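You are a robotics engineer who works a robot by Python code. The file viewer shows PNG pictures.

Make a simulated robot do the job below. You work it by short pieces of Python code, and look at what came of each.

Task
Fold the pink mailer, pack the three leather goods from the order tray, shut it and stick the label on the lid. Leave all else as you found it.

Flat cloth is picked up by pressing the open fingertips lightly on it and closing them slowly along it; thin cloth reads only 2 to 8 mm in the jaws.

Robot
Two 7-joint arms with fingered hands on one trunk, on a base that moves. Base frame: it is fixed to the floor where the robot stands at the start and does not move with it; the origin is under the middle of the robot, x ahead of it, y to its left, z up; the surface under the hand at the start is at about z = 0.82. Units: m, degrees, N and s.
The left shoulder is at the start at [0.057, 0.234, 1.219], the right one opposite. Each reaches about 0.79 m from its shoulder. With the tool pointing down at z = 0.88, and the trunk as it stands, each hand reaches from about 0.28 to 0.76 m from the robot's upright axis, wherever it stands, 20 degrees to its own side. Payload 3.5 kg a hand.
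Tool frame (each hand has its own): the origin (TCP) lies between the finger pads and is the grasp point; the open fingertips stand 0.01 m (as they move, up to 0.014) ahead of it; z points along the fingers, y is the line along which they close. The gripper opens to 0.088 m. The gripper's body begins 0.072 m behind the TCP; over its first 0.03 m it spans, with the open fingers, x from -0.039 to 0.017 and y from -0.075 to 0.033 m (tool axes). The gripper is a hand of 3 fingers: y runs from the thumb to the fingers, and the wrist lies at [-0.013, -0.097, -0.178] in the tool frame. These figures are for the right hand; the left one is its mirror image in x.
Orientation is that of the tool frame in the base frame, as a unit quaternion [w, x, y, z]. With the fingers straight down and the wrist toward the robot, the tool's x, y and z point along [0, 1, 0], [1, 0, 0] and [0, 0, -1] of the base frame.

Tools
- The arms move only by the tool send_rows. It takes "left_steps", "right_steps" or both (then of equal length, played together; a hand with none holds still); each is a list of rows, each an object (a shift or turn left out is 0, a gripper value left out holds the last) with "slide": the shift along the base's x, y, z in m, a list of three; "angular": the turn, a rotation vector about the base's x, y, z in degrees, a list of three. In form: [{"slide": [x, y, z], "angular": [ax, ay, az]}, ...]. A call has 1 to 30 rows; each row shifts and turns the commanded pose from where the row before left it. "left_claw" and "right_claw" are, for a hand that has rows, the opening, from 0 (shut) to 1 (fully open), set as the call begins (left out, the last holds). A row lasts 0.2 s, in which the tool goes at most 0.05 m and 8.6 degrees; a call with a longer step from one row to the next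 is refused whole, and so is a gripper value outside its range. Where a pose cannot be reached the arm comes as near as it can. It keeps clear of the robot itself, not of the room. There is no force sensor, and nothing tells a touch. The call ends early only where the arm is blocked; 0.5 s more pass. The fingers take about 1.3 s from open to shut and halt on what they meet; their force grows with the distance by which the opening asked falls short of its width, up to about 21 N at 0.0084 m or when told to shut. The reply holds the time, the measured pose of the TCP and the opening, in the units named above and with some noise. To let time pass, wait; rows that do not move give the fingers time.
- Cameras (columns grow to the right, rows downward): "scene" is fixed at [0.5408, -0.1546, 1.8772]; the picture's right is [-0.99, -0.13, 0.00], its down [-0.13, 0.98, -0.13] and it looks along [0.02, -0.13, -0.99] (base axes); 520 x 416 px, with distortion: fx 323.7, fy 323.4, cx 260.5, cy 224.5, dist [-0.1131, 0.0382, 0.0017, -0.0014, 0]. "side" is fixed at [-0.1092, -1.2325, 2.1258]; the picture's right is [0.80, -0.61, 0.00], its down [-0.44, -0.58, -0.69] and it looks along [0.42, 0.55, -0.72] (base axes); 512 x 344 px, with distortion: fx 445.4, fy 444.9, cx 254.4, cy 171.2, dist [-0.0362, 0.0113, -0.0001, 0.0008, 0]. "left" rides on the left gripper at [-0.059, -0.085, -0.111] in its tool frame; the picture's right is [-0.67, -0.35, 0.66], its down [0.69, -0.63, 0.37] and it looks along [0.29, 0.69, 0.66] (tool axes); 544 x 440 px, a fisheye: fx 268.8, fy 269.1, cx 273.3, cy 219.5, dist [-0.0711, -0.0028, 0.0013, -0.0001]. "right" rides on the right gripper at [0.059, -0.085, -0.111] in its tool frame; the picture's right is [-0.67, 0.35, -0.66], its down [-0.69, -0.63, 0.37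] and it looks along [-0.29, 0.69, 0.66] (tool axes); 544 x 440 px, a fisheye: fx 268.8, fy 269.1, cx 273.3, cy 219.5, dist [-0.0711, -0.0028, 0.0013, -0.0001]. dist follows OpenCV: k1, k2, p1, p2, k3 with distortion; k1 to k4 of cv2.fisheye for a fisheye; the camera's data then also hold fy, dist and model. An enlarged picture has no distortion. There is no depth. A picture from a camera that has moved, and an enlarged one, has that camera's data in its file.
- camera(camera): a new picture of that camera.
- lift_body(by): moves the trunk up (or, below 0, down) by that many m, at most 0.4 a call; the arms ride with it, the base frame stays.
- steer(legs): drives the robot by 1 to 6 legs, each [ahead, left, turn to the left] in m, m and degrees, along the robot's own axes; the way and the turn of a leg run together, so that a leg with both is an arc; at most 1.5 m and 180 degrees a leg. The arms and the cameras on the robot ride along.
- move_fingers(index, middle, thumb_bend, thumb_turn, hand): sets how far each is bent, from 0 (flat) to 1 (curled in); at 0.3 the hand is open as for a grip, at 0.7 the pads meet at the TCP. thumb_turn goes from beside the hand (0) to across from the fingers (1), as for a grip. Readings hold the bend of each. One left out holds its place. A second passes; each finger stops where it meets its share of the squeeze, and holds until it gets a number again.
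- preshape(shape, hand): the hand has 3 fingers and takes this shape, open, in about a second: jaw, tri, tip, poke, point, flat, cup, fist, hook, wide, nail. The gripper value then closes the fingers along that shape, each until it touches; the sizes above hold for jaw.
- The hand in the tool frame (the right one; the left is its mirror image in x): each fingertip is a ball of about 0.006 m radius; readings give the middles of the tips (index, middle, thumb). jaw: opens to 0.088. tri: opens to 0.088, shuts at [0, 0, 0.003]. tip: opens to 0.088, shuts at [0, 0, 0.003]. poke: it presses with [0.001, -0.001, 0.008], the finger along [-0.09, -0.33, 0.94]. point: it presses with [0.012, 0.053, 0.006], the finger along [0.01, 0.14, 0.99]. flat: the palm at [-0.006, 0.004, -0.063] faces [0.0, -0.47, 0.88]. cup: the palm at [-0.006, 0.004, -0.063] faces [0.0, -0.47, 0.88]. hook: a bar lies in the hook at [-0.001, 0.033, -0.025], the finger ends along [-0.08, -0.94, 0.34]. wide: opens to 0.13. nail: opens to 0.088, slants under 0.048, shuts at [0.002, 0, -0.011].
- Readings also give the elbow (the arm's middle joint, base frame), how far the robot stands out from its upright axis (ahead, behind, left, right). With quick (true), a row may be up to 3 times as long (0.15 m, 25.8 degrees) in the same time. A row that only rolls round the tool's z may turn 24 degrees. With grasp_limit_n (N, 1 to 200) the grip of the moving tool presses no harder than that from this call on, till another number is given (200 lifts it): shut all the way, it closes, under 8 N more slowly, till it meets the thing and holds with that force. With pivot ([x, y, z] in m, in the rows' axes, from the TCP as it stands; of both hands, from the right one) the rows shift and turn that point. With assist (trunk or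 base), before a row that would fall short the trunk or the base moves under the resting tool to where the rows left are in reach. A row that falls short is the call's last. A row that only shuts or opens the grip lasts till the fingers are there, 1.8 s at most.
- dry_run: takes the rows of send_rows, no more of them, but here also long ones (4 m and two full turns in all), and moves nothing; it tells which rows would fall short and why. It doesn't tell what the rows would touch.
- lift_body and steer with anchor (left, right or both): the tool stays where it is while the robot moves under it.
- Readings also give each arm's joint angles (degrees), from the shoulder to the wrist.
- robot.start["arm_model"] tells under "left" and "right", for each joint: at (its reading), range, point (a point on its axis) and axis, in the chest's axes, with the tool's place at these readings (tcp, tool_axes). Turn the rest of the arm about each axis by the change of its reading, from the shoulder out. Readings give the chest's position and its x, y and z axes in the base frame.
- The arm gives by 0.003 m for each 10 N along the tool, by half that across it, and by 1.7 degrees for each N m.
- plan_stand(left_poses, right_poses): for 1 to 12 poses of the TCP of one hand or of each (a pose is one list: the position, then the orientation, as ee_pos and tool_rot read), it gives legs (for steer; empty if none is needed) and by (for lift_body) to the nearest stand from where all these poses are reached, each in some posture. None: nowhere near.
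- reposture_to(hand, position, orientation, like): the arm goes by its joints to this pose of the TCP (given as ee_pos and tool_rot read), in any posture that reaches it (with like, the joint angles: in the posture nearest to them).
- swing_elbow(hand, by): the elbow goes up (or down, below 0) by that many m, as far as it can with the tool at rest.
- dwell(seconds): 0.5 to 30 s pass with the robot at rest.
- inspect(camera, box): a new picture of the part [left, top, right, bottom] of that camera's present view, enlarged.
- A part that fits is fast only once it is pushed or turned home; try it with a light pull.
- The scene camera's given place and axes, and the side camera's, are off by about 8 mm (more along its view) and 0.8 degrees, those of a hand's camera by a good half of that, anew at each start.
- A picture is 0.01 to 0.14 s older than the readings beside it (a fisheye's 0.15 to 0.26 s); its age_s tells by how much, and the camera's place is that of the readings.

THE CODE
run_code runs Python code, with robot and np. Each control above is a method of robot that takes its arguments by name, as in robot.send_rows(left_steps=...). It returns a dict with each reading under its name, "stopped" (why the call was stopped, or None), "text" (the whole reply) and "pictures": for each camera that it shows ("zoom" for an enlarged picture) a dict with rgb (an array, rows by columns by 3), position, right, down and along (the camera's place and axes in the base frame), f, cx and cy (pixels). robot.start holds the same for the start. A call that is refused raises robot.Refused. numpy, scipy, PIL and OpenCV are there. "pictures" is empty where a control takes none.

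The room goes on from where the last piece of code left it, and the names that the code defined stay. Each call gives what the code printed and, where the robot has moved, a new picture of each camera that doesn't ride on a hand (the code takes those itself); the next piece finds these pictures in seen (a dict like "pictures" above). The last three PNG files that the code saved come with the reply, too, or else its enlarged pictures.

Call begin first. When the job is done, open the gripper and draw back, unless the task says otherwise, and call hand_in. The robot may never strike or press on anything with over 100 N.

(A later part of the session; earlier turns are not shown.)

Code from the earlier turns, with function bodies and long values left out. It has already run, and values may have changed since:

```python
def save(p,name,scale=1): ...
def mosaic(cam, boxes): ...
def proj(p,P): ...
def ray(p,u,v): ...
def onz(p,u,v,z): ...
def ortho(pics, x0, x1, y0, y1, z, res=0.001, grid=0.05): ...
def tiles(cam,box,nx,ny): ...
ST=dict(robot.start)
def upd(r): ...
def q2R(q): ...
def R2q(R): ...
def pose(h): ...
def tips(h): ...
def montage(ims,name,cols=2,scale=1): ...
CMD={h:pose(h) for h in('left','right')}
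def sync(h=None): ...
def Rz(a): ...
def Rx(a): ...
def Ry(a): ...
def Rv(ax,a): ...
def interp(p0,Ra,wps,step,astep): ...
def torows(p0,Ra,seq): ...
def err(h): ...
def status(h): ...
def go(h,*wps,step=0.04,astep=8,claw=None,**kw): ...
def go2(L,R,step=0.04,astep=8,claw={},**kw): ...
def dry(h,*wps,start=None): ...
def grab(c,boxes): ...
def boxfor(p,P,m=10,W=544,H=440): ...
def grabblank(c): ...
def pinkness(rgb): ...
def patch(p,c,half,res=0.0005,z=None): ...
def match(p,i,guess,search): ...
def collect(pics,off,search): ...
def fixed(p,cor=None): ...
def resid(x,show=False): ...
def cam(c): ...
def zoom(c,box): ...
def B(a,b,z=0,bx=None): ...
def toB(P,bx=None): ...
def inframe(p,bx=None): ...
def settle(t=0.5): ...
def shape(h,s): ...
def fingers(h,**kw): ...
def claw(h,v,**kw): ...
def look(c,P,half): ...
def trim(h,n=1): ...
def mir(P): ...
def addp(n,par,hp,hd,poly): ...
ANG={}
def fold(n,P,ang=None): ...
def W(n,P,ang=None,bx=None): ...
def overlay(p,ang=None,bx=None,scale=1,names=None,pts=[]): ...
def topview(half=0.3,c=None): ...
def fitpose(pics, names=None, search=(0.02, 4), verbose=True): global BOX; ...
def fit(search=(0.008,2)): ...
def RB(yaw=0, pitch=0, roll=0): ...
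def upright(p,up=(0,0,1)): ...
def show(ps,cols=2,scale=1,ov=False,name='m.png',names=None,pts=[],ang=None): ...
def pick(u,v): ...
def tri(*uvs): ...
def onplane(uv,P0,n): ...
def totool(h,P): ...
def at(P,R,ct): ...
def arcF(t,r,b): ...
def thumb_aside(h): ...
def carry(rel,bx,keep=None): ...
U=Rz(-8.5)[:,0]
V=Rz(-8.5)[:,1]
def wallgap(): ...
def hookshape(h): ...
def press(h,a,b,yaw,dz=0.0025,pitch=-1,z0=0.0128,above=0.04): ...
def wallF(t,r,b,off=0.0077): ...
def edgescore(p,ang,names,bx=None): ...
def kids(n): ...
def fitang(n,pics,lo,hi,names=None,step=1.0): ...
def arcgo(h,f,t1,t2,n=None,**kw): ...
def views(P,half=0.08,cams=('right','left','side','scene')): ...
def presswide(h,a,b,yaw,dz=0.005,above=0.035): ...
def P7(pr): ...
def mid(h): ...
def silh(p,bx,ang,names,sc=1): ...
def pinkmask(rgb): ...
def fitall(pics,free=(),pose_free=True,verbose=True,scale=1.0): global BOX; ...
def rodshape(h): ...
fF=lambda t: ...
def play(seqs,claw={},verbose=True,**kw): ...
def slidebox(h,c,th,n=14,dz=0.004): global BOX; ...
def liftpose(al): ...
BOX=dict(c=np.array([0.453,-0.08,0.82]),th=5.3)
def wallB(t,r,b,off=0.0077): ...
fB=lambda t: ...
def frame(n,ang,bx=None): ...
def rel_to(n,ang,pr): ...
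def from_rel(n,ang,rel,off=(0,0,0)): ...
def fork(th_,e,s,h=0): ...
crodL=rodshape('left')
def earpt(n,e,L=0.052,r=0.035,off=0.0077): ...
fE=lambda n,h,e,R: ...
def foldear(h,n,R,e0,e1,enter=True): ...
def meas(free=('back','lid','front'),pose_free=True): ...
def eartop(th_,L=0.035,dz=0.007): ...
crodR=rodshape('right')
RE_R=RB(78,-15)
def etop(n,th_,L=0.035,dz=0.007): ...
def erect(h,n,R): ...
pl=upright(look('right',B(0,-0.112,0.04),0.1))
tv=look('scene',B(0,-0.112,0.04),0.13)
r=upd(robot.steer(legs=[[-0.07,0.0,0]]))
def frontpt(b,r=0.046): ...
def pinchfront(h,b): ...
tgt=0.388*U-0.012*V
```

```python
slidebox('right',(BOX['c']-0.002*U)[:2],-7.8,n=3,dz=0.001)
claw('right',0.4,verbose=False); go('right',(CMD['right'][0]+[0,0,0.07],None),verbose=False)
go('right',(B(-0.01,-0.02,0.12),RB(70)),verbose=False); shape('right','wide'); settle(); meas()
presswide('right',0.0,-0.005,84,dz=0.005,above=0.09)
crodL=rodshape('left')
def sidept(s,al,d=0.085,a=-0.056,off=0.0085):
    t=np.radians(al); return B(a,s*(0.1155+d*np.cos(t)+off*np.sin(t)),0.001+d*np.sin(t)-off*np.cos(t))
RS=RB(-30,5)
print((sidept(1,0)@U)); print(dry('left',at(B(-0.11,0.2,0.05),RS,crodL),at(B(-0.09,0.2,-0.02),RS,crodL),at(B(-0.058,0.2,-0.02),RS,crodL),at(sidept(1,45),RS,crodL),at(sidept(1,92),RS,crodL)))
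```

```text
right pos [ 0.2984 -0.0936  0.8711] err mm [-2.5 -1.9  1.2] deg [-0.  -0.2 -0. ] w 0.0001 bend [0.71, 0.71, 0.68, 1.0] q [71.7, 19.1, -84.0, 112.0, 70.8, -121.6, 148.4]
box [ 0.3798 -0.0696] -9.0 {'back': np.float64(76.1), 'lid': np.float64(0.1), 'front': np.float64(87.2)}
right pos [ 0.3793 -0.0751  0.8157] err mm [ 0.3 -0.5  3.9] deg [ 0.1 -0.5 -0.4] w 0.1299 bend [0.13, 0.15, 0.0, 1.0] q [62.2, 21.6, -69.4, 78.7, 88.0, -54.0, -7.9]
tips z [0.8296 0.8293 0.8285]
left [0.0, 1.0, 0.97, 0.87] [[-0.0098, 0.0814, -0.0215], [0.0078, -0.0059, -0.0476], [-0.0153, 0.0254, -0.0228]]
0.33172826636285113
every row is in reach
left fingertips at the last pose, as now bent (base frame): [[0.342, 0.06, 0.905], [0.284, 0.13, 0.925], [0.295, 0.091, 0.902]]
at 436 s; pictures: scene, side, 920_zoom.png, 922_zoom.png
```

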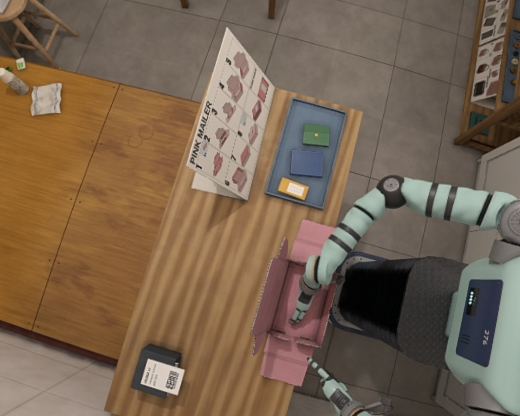

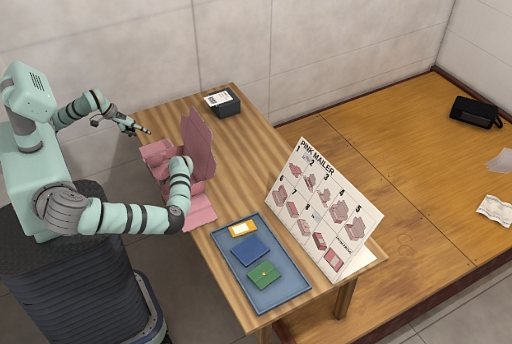

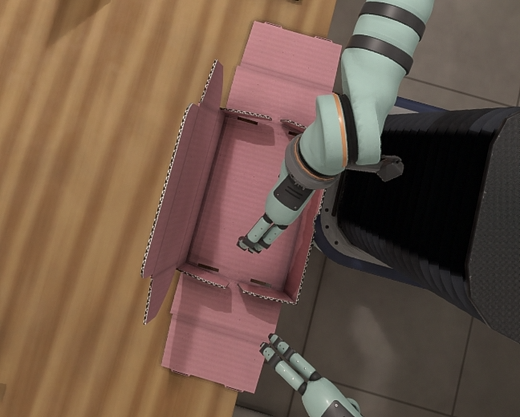

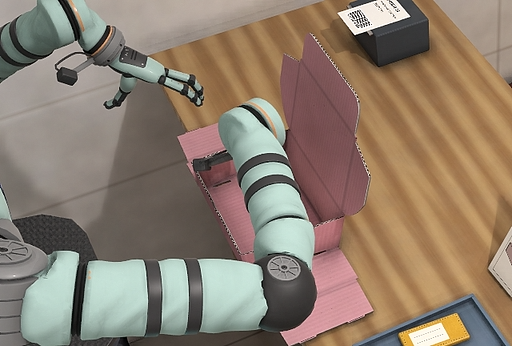

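```python
go('left',at(B(-0.105,0.2,0.06),RS,crodL),at(B(-0.10,0.2,-0.02),RS,crodL),verbose=False); trim('left')
go('left',at(B(-0.0615,0.2,-0.02),RS,crodL),step=0.015)
ps=[upright(look('left',tips('left')[0],0.05))]
go('left',at(B(-0.0615,0.2,0.012),RS,crodL),at(sidept(1,22,a=-0.05),RS,crodL),step=0.01)
ps+=[upright(look('left',tips('left')[0],0.07)),look('side',B(-0.03,0.16,0.03),0.12)]
show(ps,3,0.85)
```

```text
left pos [0.2939 0.1957 0.7694] err mm [-1.1  0.7 -2.1] deg [0.  0.  0.2] w 0.0407 bend [0.0, 1.0, 0.97, 0.87] q [-15.7, 20.1, 14.4, 116.3, 73.8, -78.3, -19.4]
left pos [0.3053 0.1909 0.8135] err mm [-0.7  0.2 -2.9] deg [ 0.  -0.   0.1] w 0.0448 bend [0.0, 1.0, 0.97, 0.87] q [-13.5, 24.5, 15.0, 122.2, 76.5, -84.3, -8.8]
at 442 s; pictures: scene, side, m.png
```

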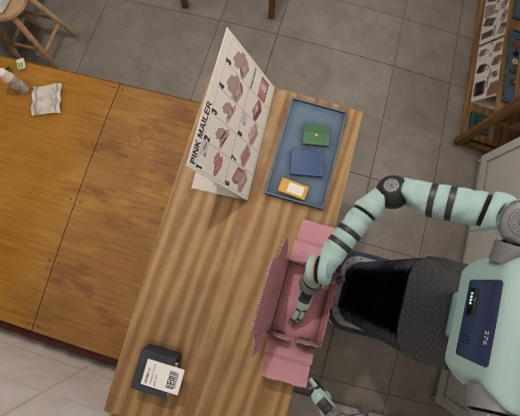

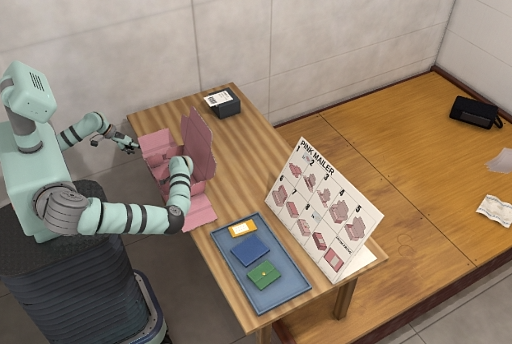

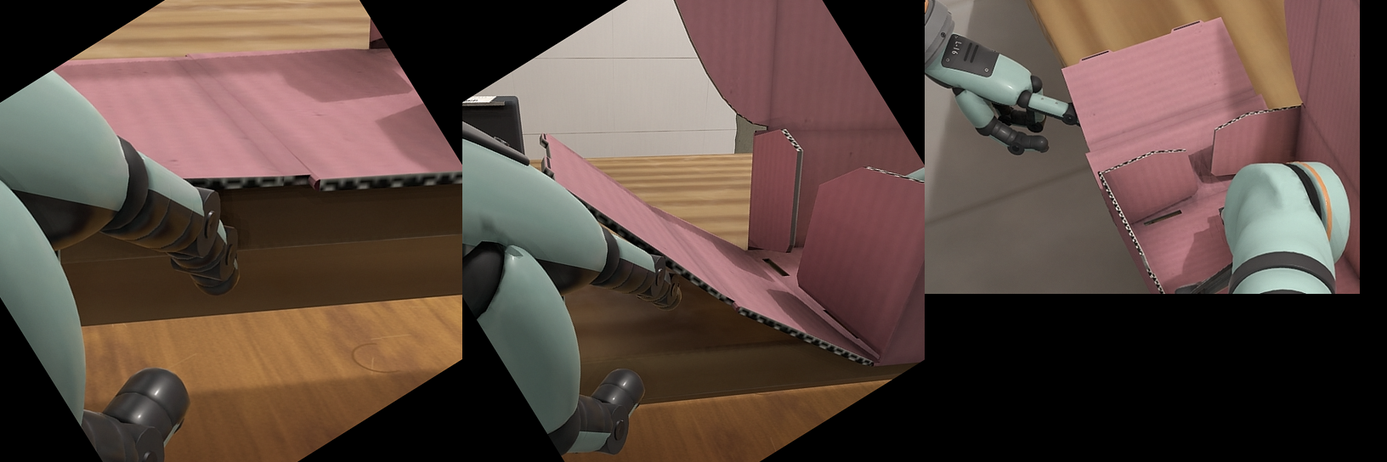

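```python
fS=lambda t: at(sidept(1,t,d=np.interp(t,[22,60],[0.085,0.058]),a=np.interp(t,[22,70],[-0.05,-0.02])),RB(np.interp(t,[22,90],[-30,-55]),5),crodL)
arcgo('left',fS,22,93); print(ST['left_fingertips'][0])
ANG.update(sideL=88,earFL=90,earBL=90)
ps=[upright(look('left',B(-0.03,0.115,0.06),0.1)),look('side',B(0,0.11,0.06),0.12),look('scene',B(0,0.11,0.06),0.14)]
show(ps,3,0.85)
```

```text
left pos [0.352  0.1318 0.8484] err mm [-1.1  3.3 -2.5] deg [0.1 0.4 0.1] w 0.0401 bend [0.0, 1.0, 0.97, 0.87] q [3.9, 34.2, 5.2, 114.2, 94.0, -95.5, -12.6]
[-0.0087, 0.0797, -0.0194]
at 445 s; pictures: scene, side, m.png
```

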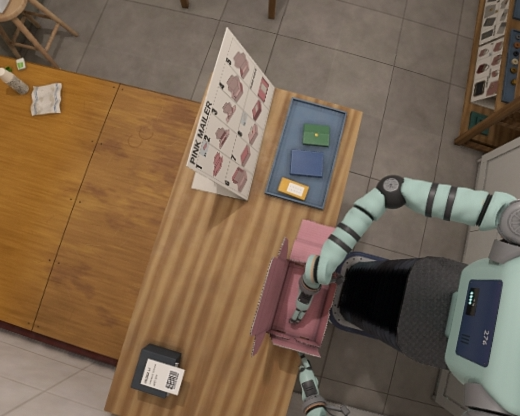

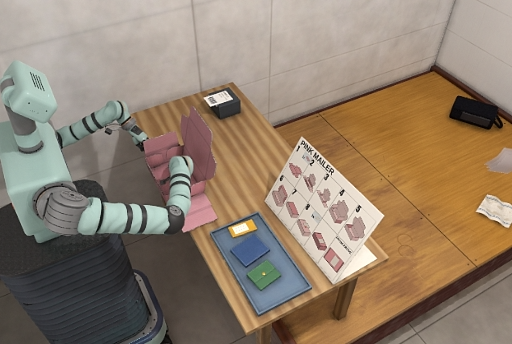

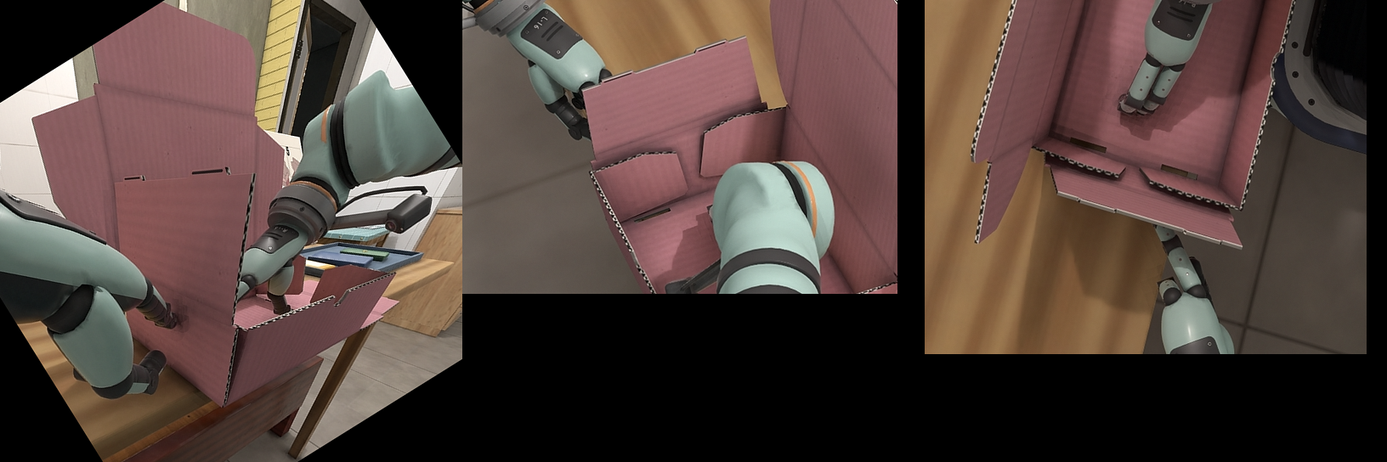

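```python
arcgo('left',fS,93,38,verbose=False); go('left',at(B(-0.10,0.25,0.06),RB(-35,5),crodL),at(B(-0.10,0.2,0.2),RB(-45,0),crodL),verbose=False)
ANG.update(sideL=47); meas(('back','front','sideL'))
go('right',(CMD['right'][0]+[0,0,0.11],None),(B(-0.13,-0.25,0.12),RB(35,5)),verbose=False); crodR=rodshape('right')
shape('left','wide'); settle(); go('left',(B(0,0.0,0.13),RB(-84)),verbose=False); presswide('left',0.0,-0.005,-84,dz=0.005,above=0.09); print(wallgap())
ps=meas(('back','front','sideL'))
RS=RB(30,5); print(sidept(-1,0)@U)
print(dry('right',at(B(-0.11,-0.2,0.05),RS,crodR),at(B(-0.09,-0.2,-0.02),RS,crodR),at(B(-0.058,-0.2,-0.02),RS,crodR),at(sidept(-1,45),RS,crodR),at(sidept(-1,92),RB(55,5),crodR)))
show(ps,ov=True)
```

```text
box [ 0.3801 -0.0687] -9.1 {'back': np.float64(76.1), 'front': np.float64(87.0), 'sideL': np.float64(57.1)}
STOPPED None at its end (1 is at the shoulder); short by 0.007 m and 1.0 degrees)
right joints allow a turn about the tool's z of: [0.0, -290.0]
trunk travel left (down, up): [-0.267, 0.188]
robot x, y, heading: [-0.0751, -0.0886, -8.6]
stands out: [0.41, 0.262, 0.587, 0.475]
chest position: [-0.0784, -0.0843, 1.1914]
chest axes: [[0.9845, -0.1478, -0.0948], [0.1483, 0.9889, -0.0013], [0.094, -0.0128, 0.9955]]
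right pos [ 0.2416 -0.2585  0.9384] err mm [29.4 36.4 -1.6] deg [-0.9  0.4  8.1] w 0.1299 bend [0.13, 0.15, 0.0, 1.0] q [16.4, 36.0, -21.1, 143.7, 72.3, -106.6, 47.4]
Traceback (most recent call last):
  File "code81", line 4, in <module>
    go('right',(CMD['right'][0]+[0,0,0.11],None),(B(-0.13,-0.25,0.12),RB(35,5)),verbose=False); crodR=rodshape('right')
    ~~^^^^^^^^^^^^^^^^^^^^^^^^^^^^^^^^^^^^^^^^^^^^^^^^^^^^^^^^^^^^^^^^^^^^^^^^^^^^^^^^^^^^^^^^
  File "code6", line 49, in go
    return play({h:interp(*CMD[h],wps,step,astep)},{h:claw},**kw)
  File "code51", line 8, in play
    r=_play(seqs,claw,verbose,**kw)
  File "code6", line 44, in play
    raise RuntimeError('move fell short')
RuntimeError: move fell short
at 452 s; pictures: scene, side, 954_zoom.png, 956_zoom.png
```

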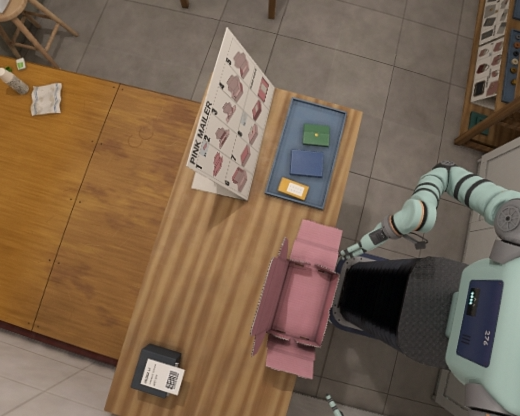

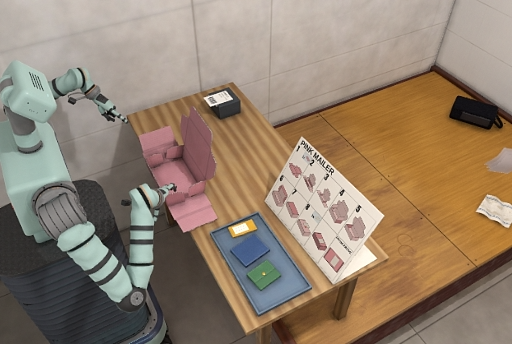

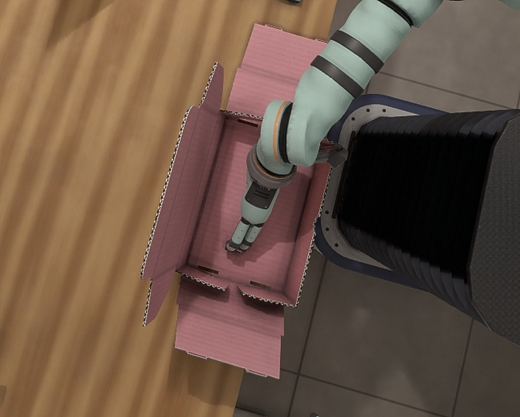

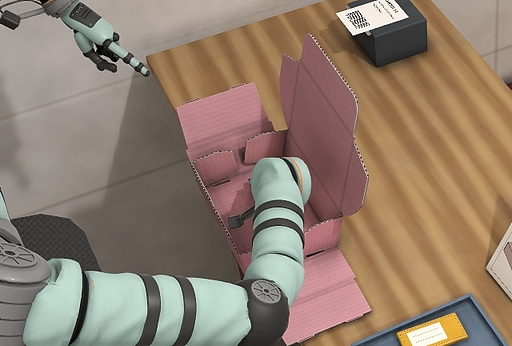

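```python
r=upd(robot.steer(legs=[[-0.06,0.0,0]])); sync(); print(ST['robot x, y, heading'],r['stopped'],wallgap())
crodR=rodshape('right')
shape('left','wide'); settle(); go('left',(B(-0.03,0.12,0.2),RB(-60)),(B(0,-0.01,0.14),RB(-84)),verbose=False); presswide('left',0.0,-0.01,-84,dz=0.005,above=0.09); print(wallgap())
ps=meas(('back','front','sideL'))
RS=RB(30,5); print(sidept(-1,0)@U)
print(dry('right',at(B(-0.11,-0.2,0.05),RS,crodR),at(B(-0.09,-0.2,-0.02),RS,crodR),at(B(-0.058,-0.2,-0.02),RS,crodR),at(sidept(-1,45),RS,crodR),at(sidept(-1,92),RB(55,5),crodR)))
show(ps,ov=True)
```

```text
[-0.1356, -0.0762, -8.4] None 0.06
right [0.0, 1.0, 0.98, 0.87] [[0.0102, 0.0813, -0.0204], [-0.0075, -0.0056, -0.0475], [0.0141, 0.0265, -0.023]]
left pos [ 0.3807 -0.0783  0.8154] err mm [2.2 0.3 4.6] deg [-0.1 -0.1  0.1] w 0.129 bend [0.12, 0.14, 0.0, 1.0] q [44.1, 23.0, -30.9, 72.9, 94.2, -86.0, -30.6]
tips z [0.8293 0.8285 0.8275]
0.262
box [ 0.3801 -0.0694] -9.2 {'back': np.float64(76.1), 'front': np.float64(87.3), 'sideL': np.float64(56.6)}
0.3278269235879657
every row is in reach
right fingertips at the last pose, as now bent (base frame): [[0.308, -0.179, 0.905], [0.259, -0.256, 0.926], [0.266, -0.215, 0.904]]
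at 464 s; pictures: scene, side, m.png
```

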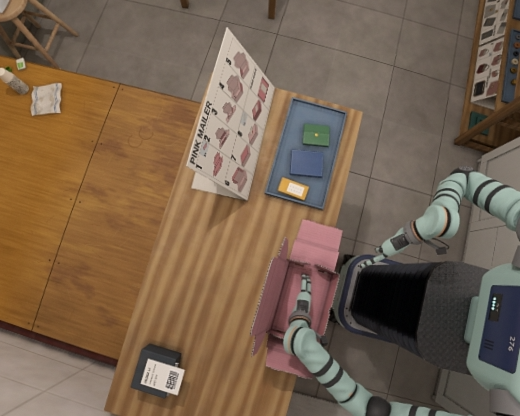

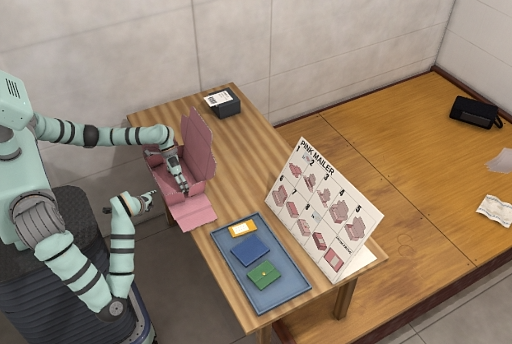

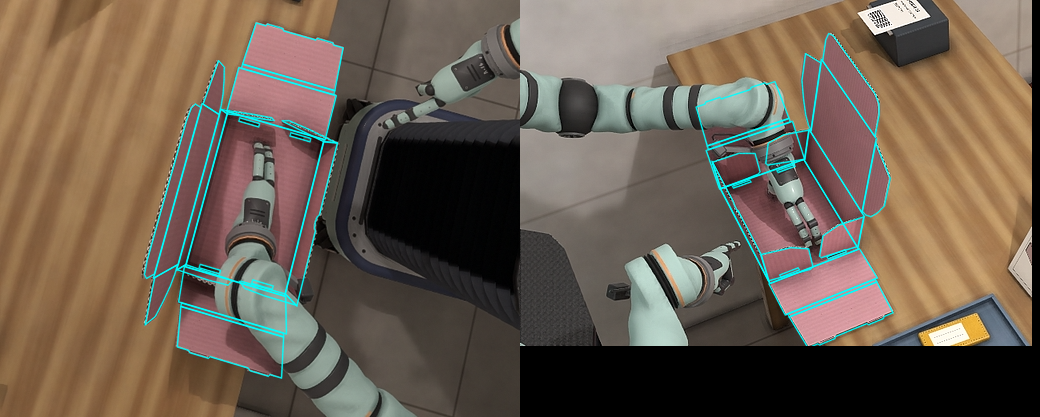

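```python
go('right',at(B(-0.11,-0.2,0.06),RS,crodR),at(B(-0.10,-0.2,-0.02),RS,crodR),verbose=False); trim('right')
go('right',at(B(-0.059,-0.2,-0.02),RS,crodR),step=0.015)
go('right',at(B(-0.059,-0.2,0.012),RS,crodR),at(sidept(-1,22,a=-0.05),RS,crodR),step=0.01)
ps=[upright(look('right',tips('right')[0],0.07))]
fS=lambda t: at(sidept(-1,t,d=np.interp(t,[22,60],[0.085,0.058]),a=np.interp(t,[22,70],[-0.05,-0.02])),RB(np.interp(t,[22,90],[30,55]),5),crodR)
arcgo('right',fS,22,55); ps+=[upright(look('right',B(-0.03,-0.13,0.03),0.07))]
arcgo('right',fS,55,93); print(ST['right_fingertips'][0])
ANG.update(sideR=88)
ps+=[look('side',B(0,-0.11,0.06),0.12),look('scene',B(0,-0.11,0.06),0.14)]
show(ps,2,0.85)
```

```text
right pos [ 0.2199 -0.2944  0.775 ] err mm [0.4 0.7 2.4] deg [0.1 0.2 0.2] w 0.04 bend [0.0, 1.0, 0.98, 0.87] q [2.0, 29.9, -24.3, 118.0, 40.4, -68.6, 24.9]
right pos [ 0.231  -0.294   0.8191] err mm [2.2 0.1 1.5] deg [-0.   0.1  0.2] w 0.0428 bend [0.0, 1.0, 0.98, 0.87] q [5.6, 30.1, -21.7, 123.3, 46.5, -79.3, 29.9]
right pos [ 0.2663 -0.2707  0.8408] err mm [1.3 1.4 1.7] deg [0.1 0.2 0. ] w 0.0399 bend [0.01, 1.0, 0.98, 0.87] q [16.4, 32.2, -24.1, 117.5, 59.3, -80.1, 22.2]
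right pos [ 0.2975 -0.2516  0.8539] err mm [ 4.3 -2.1  1.9] deg [ 0.5  0.1 -0.8] w 0.0412 bend [0.0, 1.0, 0.98, 0.87] q [26.1, 32.8, -26.7, 108.9, 71.7, -79.0, 10.7]
[0.0078, 0.0808, -0.021]
at 474 s; pictures: scene, side, m.png
```

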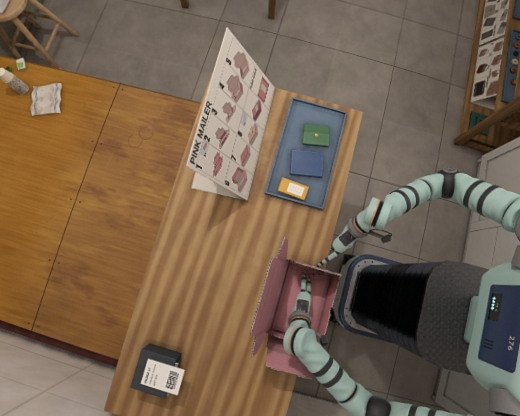

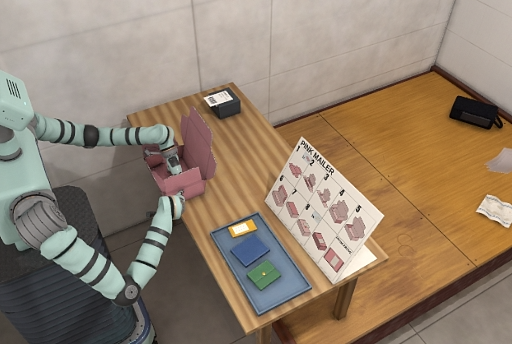

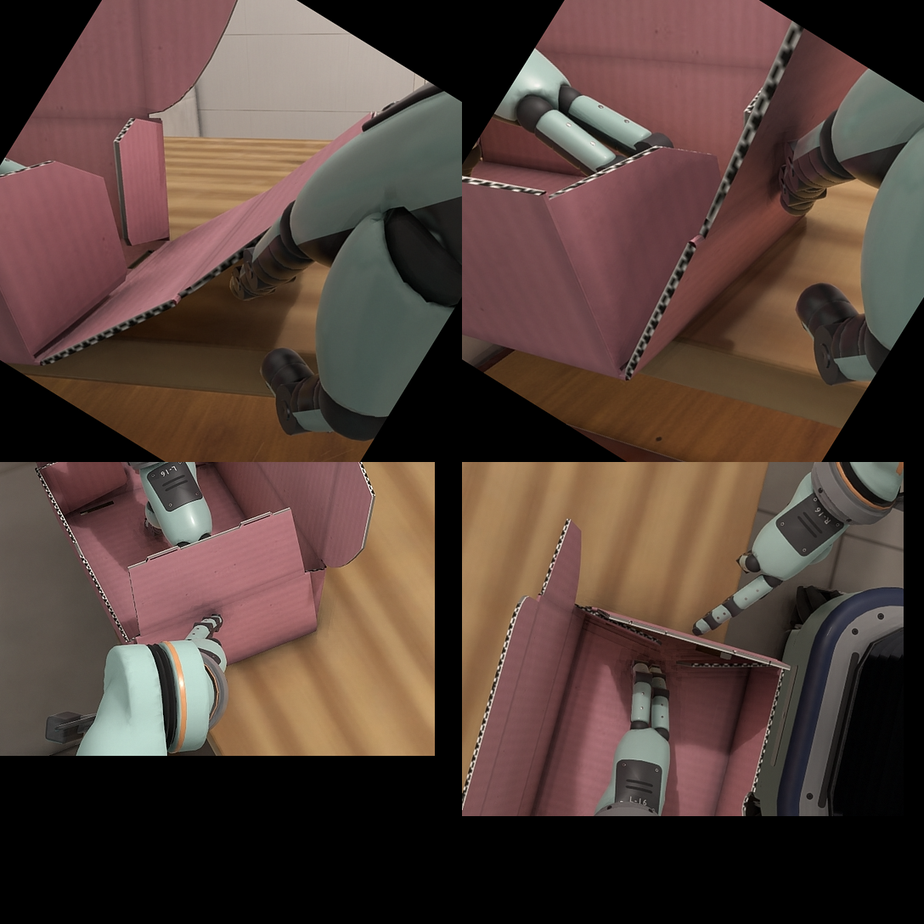

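```python
ps=[look('scene',B(-0.02,-0.11,0.05),0.085),upright(look('left',B(-0.02,-0.11,0.04),0.08)),upright(look('right',B(-0.07,-0.11,0.05),0.05))]
fitang('earFR',ps[:2],80,120); fitang('earBR',ps[:2],80,120); fitang('sideR',ps,80,100,['sideR','innerR'])
show(ps,3,0.85)
```

```text
earFR 88.0 peak/median 2.69
earBR 88.0 peak/median 1.85
sideR 93.0 peak/median 2.22
at 474 s; pictures: m.png
```

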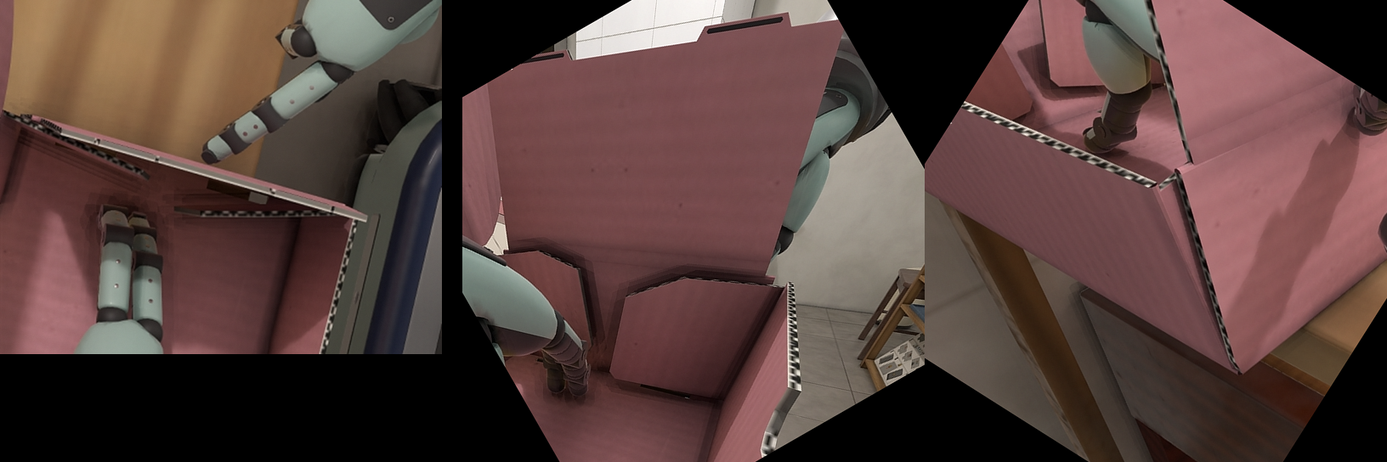

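```python
ps=[]
for t0,t1 in((93,87),(87,78)):
    arcgo('right',fS,t0,t1,verbose=False); settle()
    ps+=[look('scene',B(0,-0.11,0.05),0.085),upright(look('left',B(-0.02,-0.11,0.04),0.08))]
show(ps,2,0.85)
```

```text
at 477 s; pictures: scene, side, m.png
```

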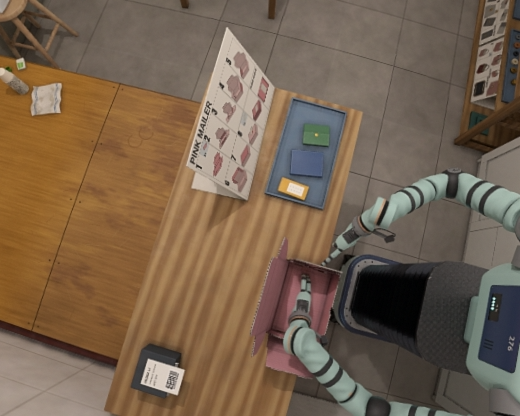

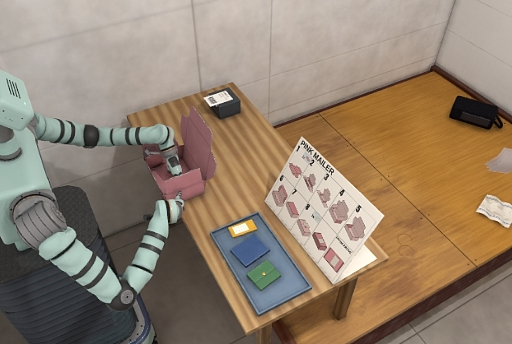

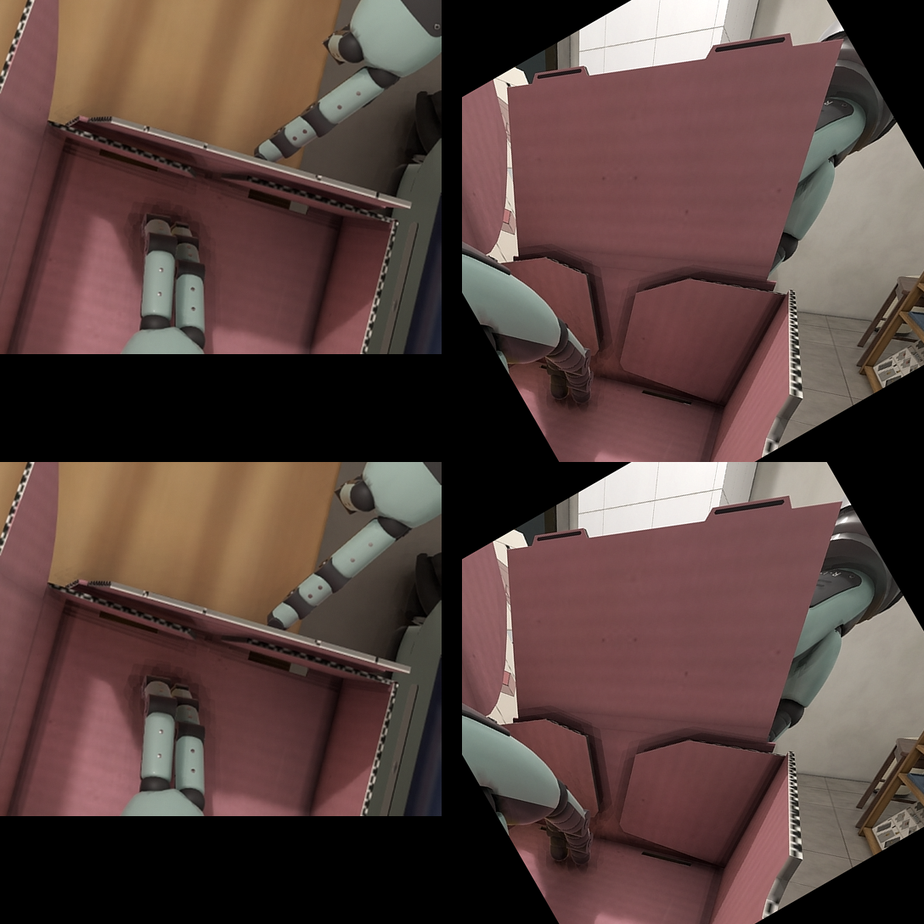

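```python
status('right'); print(toB(tips('right')),ST['right_fingertips'][0],toB(fS(78)[0]+fS(78)[1]@crodR), BOX)
ps=[look('scene',B(0,-0.11,0.05),0.085),upright(look('right',B(-0.05,-0.12,0.06),0.07)),look('side',B(0,-0.11,0.06),0.12)]
ANG.update(sideR=88,earFR=88,earBR=90); show(ps,3,0.85,ov=True,names=['sideR','innerR','base','slotFR','slotBR'],pts=[tips('right')[0]])
```

```text
right pos [ 0.2876 -0.26    0.8496] err mm [1.6 0.4 1. ] deg [ 0.4 -0.2  0.1] w 0.0445 bend [0.0, 1.0, 0.98, 0.87] q [23.0, 33.6, -25.8, 111.7, 68.2, -78.3, 13.7]
[[-0.0228312  -0.12820335  0.06469343]
 [-0.06138326 -0.21555274  0.07632929]
 [-0.05646351 -0.1752971   0.05505725]] [0.0179, 0.0849, -0.0271] [-0.02       -0.13587313  0.05596531] {'c': array([ 0.38013502, -0.06942493,  0.82      ]), 'th': np.float64(-9.185368323928056)}
at 477 s; pictures: m.png
```

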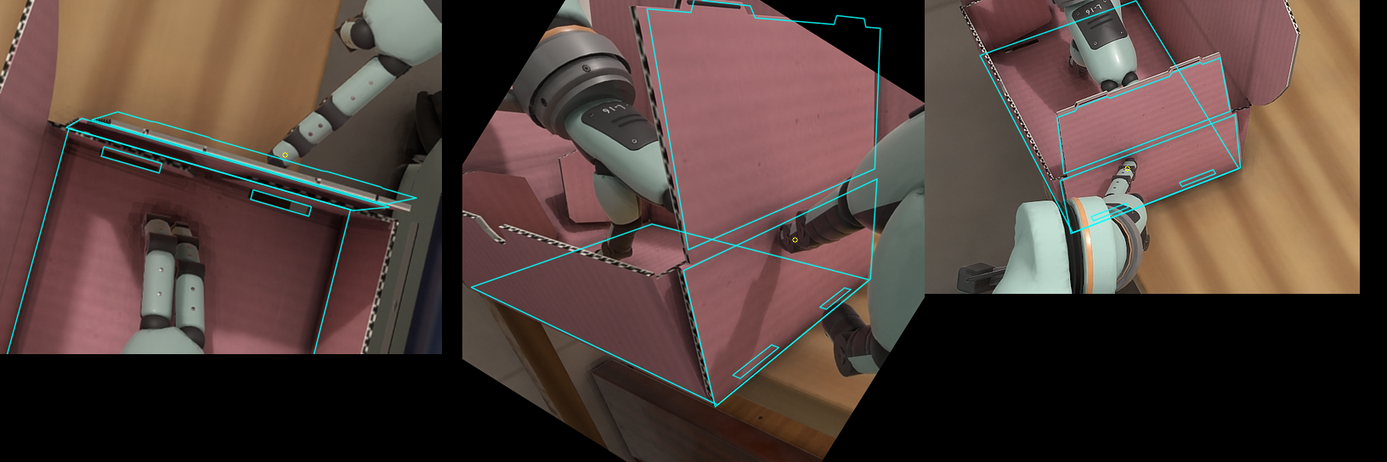

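```python
arcgo('right',fS,78,40,verbose=False); go('right',at(B(-0.06,-0.26,0.07),RB(45,5),crodR),at(B(-0.03,-0.25,0.14),RB(60,15),crodR),verbose=False)
shape('right','jaw'); settle(); claw('right',0.66,verbose=False); settle(); print(ST['right_fingertips'])
go('left',(CMD['left'][0]+[0,0,0.03],None),verbose=False); shape('left','jaw'); settle(1)
def pressjaw(h,a,b,yaw,dz=0.004,above=0.02):
    t=np.array(ST[h+'_fingertips']); pit=np.degrees(np.arctan2(t[:2,2].max()-t[2,2],t[:2,1].mean()-t[2,1])); R=RB(yaw,pit); z0=0.0098-((t@R.T)[:,2]).min()
    go(h,(B(a,b,z0+above),R),(B(a,b,z0+0.006),R),verbose=False); trim(h); go(h,(B(a,b,z0-dz),R),step=0.005); print('tips z',np.round(tips(h)[:,2],4))
pressjaw('left',0.0,0.04,-84)
ANG.update(sideR=57); ps=meas(('back','front','sideL','sideR'))
def dirv(p): p=np.radians(p); return np.array([np.cos(p),np.sin(p)])
def flap_pt(al,be,rho,off=0.0078):
    H1=np.array([0.1155,0.001])+0.068*dirv(al); H2=H1+0.0065*dirv(al+be/2)
    return H2+rho*dirv(al+be)+off*dirv(al+be-90)
def jawpose(s,F,T,a=0.0):
    d=F-T; pit=np.degrees(np.arctan2(d[1],-d[0])); R=RB(-s*90,pit); m=(F+T)/2
    return (B(a,s*m[0],m[1])-R[:,2]*0.0035,R),float(np.clip((np.linalg.norm(d)-0.012)/0.088,0,1))
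def phaseA(s,al,be,pit,D=0.070,rho=0.040):
    F=flap_pt(al,be,rho,0.009); return jawpose(s,F,F+D*np.array([np.cos(np.radians(pit)),-np.sin(np.radians(pit))]))[0]
def phaseC(s,al,be,zt=0.034,rho=0.040,sq=0):
    T=np.array([0.1155,0.001])+zt*dirv(al)+0.0075*dirv(al-90); return jawpose(s,flap_pt(al,be,rho,0.0075-sq),T)
for be in(90,110,135,160,180): pr,c_=phaseC(-1,87,be); print(be,np.round(toB(pr[0]),4),round(np.degrees(np.arcsin(pr[1][2,1])),1),round(c_,2))
print(dry('right',phaseA(-1,48,0,38),phaseA(-1,88,30,40),phaseC(-1,87,90)[0],phaseC(-1,87,135)[0],phaseC(-1,90,180)[0]))
show(ps,ov=True)
```

```text
[[0.0059, 0.0354, 0.0024], [-0.0091, 0.035, 0.0033], [0.0006, -0.0359, 0.0032]]
left pos [ 0.3861 -0.029   0.8302] err mm [-0.4  0.9  2.8] deg [-0.5 -0.2  0.2] w 0.0859 bend [0.3, 0.3, 0.29, 0.97] q [41.4, 29.0, -27.0, 77.4, 99.9, -90.6, -31.0]
tips z [0.8294 0.8279 0.8282]
box [ 0.3804 -0.0686] -8.9 {'back': np.float64(76.0), 'front': np.float64(84.7), 'sideL': np.float64(57.2), 'sideR': np.float64(61.4)}
90 [ 0.     -0.1024  0.0614] 44.5 0.65
110 [-0.     -0.1011  0.0544] 33.4 0.56
135 [ 0.     -0.1027  0.0458] 19.0 0.42
160 [ 0.     -0.1077  0.039 ] 3.2 0.26
180 [-0.     -0.1131  0.0355] -12.6 0.12
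every row is in reach
right fingertips at the last pose, as now bent (base frame): [[0.365, -0.144, 0.845], [0.379, -0.146, 0.845], [0.359, -0.213, 0.863]]
at 489 s; pictures: scene, side, m.png
```

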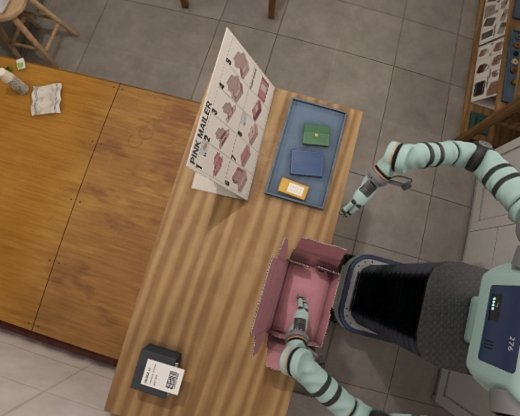

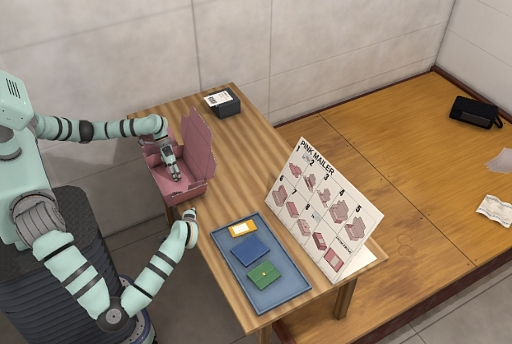

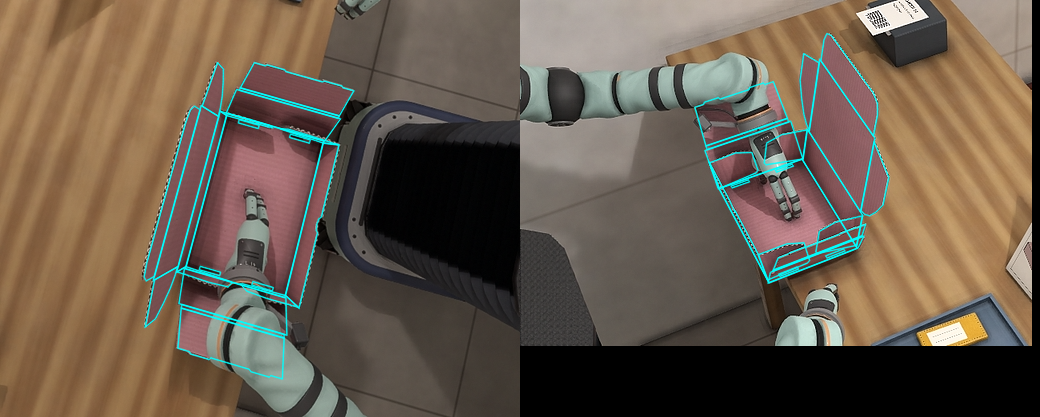

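```python
p0=phaseA(-1,50,0,38)
go('right',(p0[0]+Rz(BOX['th'])@[0,-0.04,0.03],p0[1]),p0,verbose=False); trim('right')
go('right',phaseA(-1,60,4,38),phaseA(-1,70,14,38),phaseA(-1,80,24,39),phaseA(-1,87,34,40),phaseA(-1,87,48,41),phaseA(-1,87,62,42),step=0.015)
def rollviews(s):
    h='right' if s<0 else 'left'; o='left' if s<0 else 'right'
    return [upright(look(h,B(-0.04,s*0.105,0.06),0.075)),upright(look(o,B(-0.0,s*0.10,0.05),0.08)),look('side',B(0,s*0.10,0.06),0.115)]
ps=rollviews(-1)
go('right',phaseA(-1,87,76,43),phaseC(-1,86,90)[0],step=0.012); print(ST['right_fingertips'])
show(ps+rollviews(-1),3,0.85)
```

```text
right pos [ 0.3614 -0.1861  0.9027] err mm [-1.2 -4.2  0.6] deg [ 0.2 -0.4  0.1] w 0.0604 bend [0.43, 0.43, 0.42, 0.99] q [39.1, 19.7, -17.0, 69.0, 129.5, -85.3, -56.1]
right pos [ 0.3631 -0.1754  0.8824] err mm [-1.2 -4.6  0.7] deg [ 0.3 -0.2  0.1] w 0.0598 bend [0.44, 0.43, 0.42, 0.99] q [38.9, 16.2, -15.6, 62.8, 131.6, -86.5, -61.9]
[[0.0059, 0.0354, 0.0024], [-0.0096, 0.0361, 0.0023], [0.0006, -0.0359, 0.0032]]
at 498 s; pictures: scene, side, m.png
```

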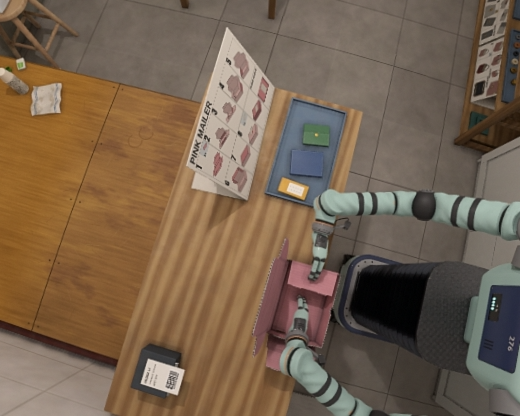

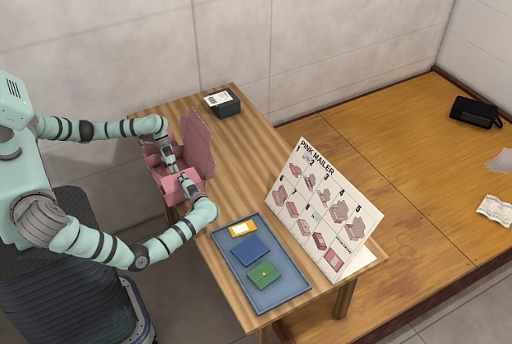

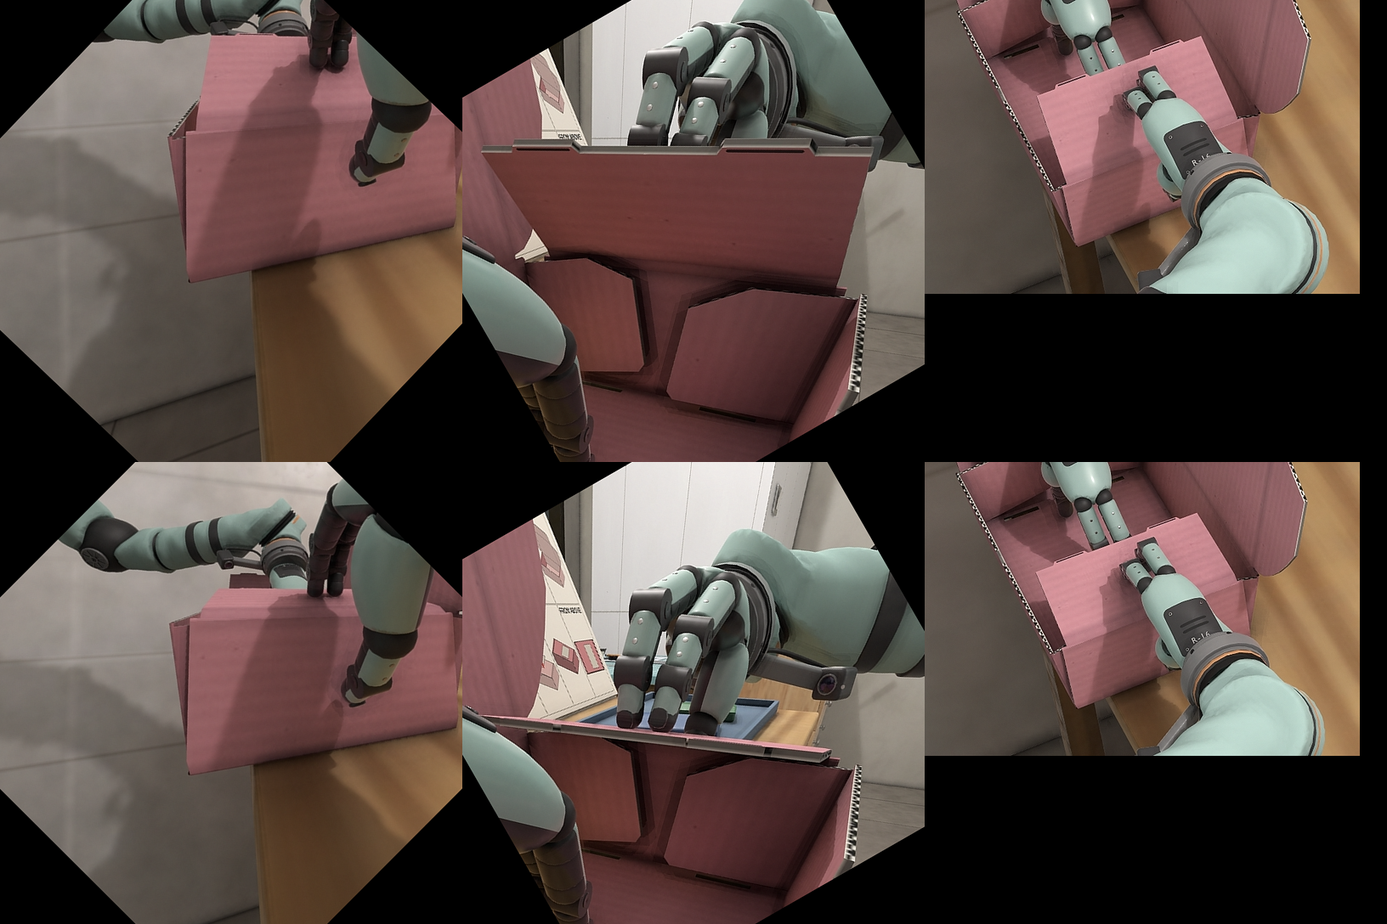

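```python
trim('right')
def rollstep(s,al,be,**kw):
    h='right' if s<0 else 'left'; pr,c_=phaseC(s,al,be,**kw); go(h,pr,claw=c_,step=0.006,astep=4,verbose=False); print(be,'claw',round(c_,2),'w',ST[h+'_gripper_width'],'err',err(h)[0].round(1),np.round(toB(tips(h))[[0,2],1:],4).tolist())
rollstep(-1,86,102); rollstep(-1,86,114); ps=rollviews(-1)
rollstep(-1,86,126); rollstep(-1,86,138); show(ps+rollviews(-1),3,0.85)
```

```text
102 claw 0.6 w 0.0532 err [-0.8  2.   1.9] [[-0.0738, 0.0767], [-0.123, 0.0369]]
114 claw 0.54 w 0.0506 err [0.3 1.7 1.6] [[-0.0717, 0.0687], [-0.1233, 0.0364]]
126 claw 0.47 w 0.0492 err [0.  2.1 2.4] [[-0.0717, 0.0618], [-0.1255, 0.0357]]
138 claw 0.4 w 0.0505 err [1.1 1.8 3.9] [[-0.07, 0.0571], [-0.1287, 0.0364]]
at 507 s; pictures: scene, side, m.png
```

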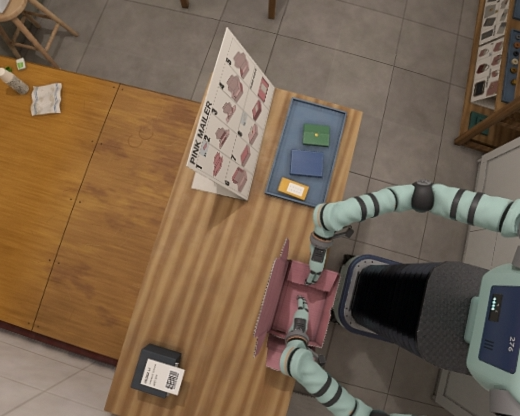

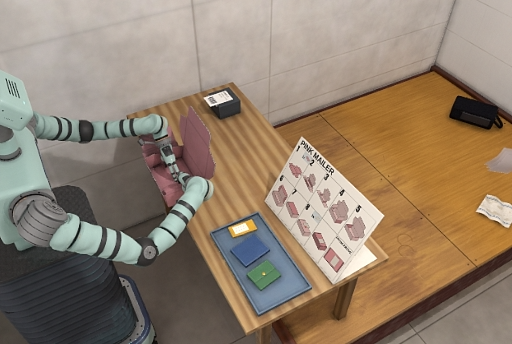

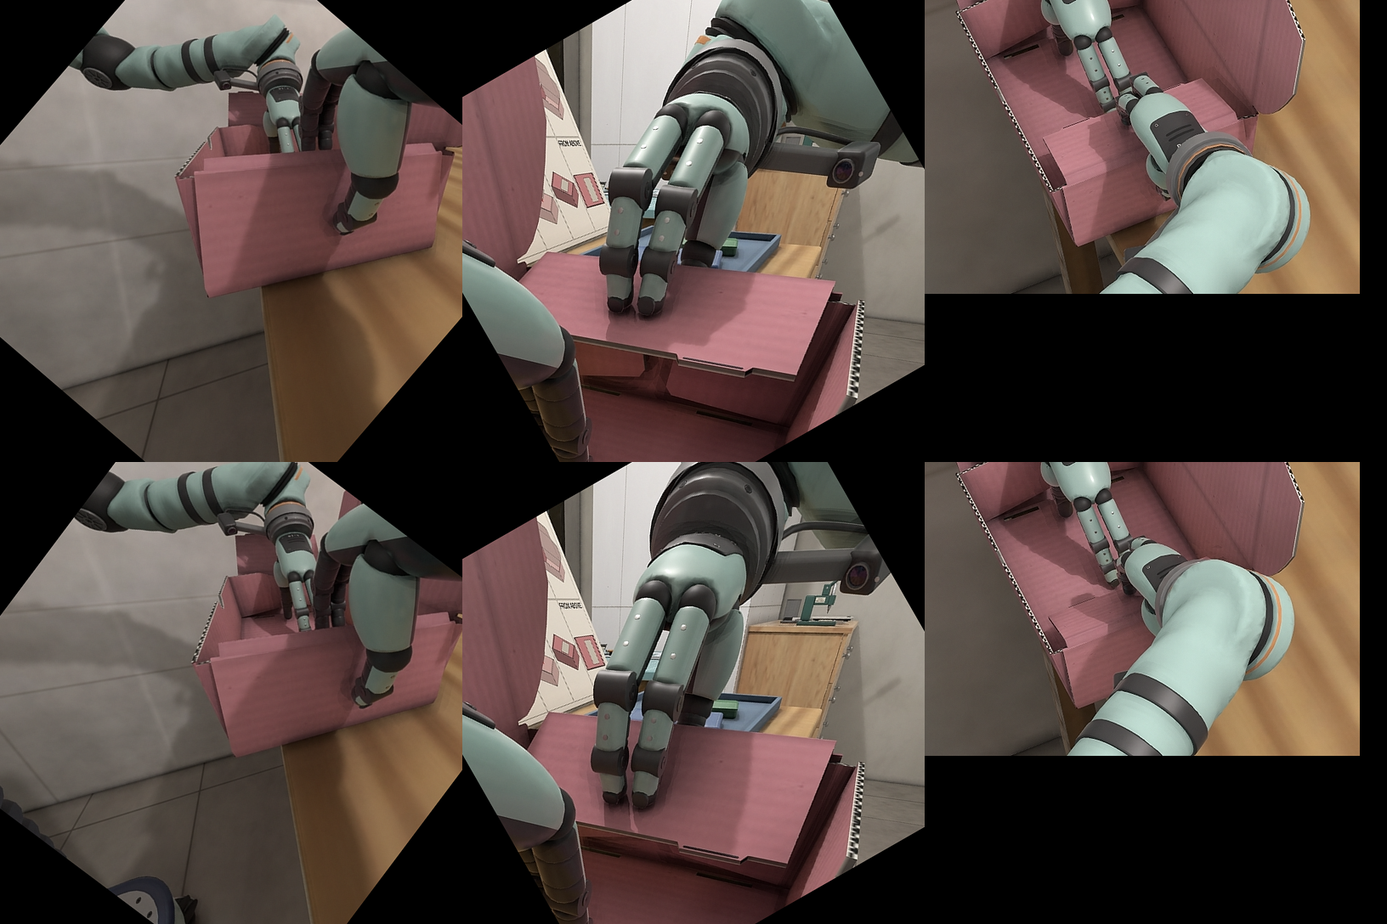

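```python
ps=[upright(look('right',B(-0.074,-0.115,0.06),0.03)),upright(look('left',B(-0.03,-0.105,0.03),0.05)),look('side',B(-0.06,-0.11,0.06),0.1),look('scene',B(0,-0.1,0.06),0.1)]
show(ps,2,1.1)
```

```text
at 511 s; pictures: m.png
```

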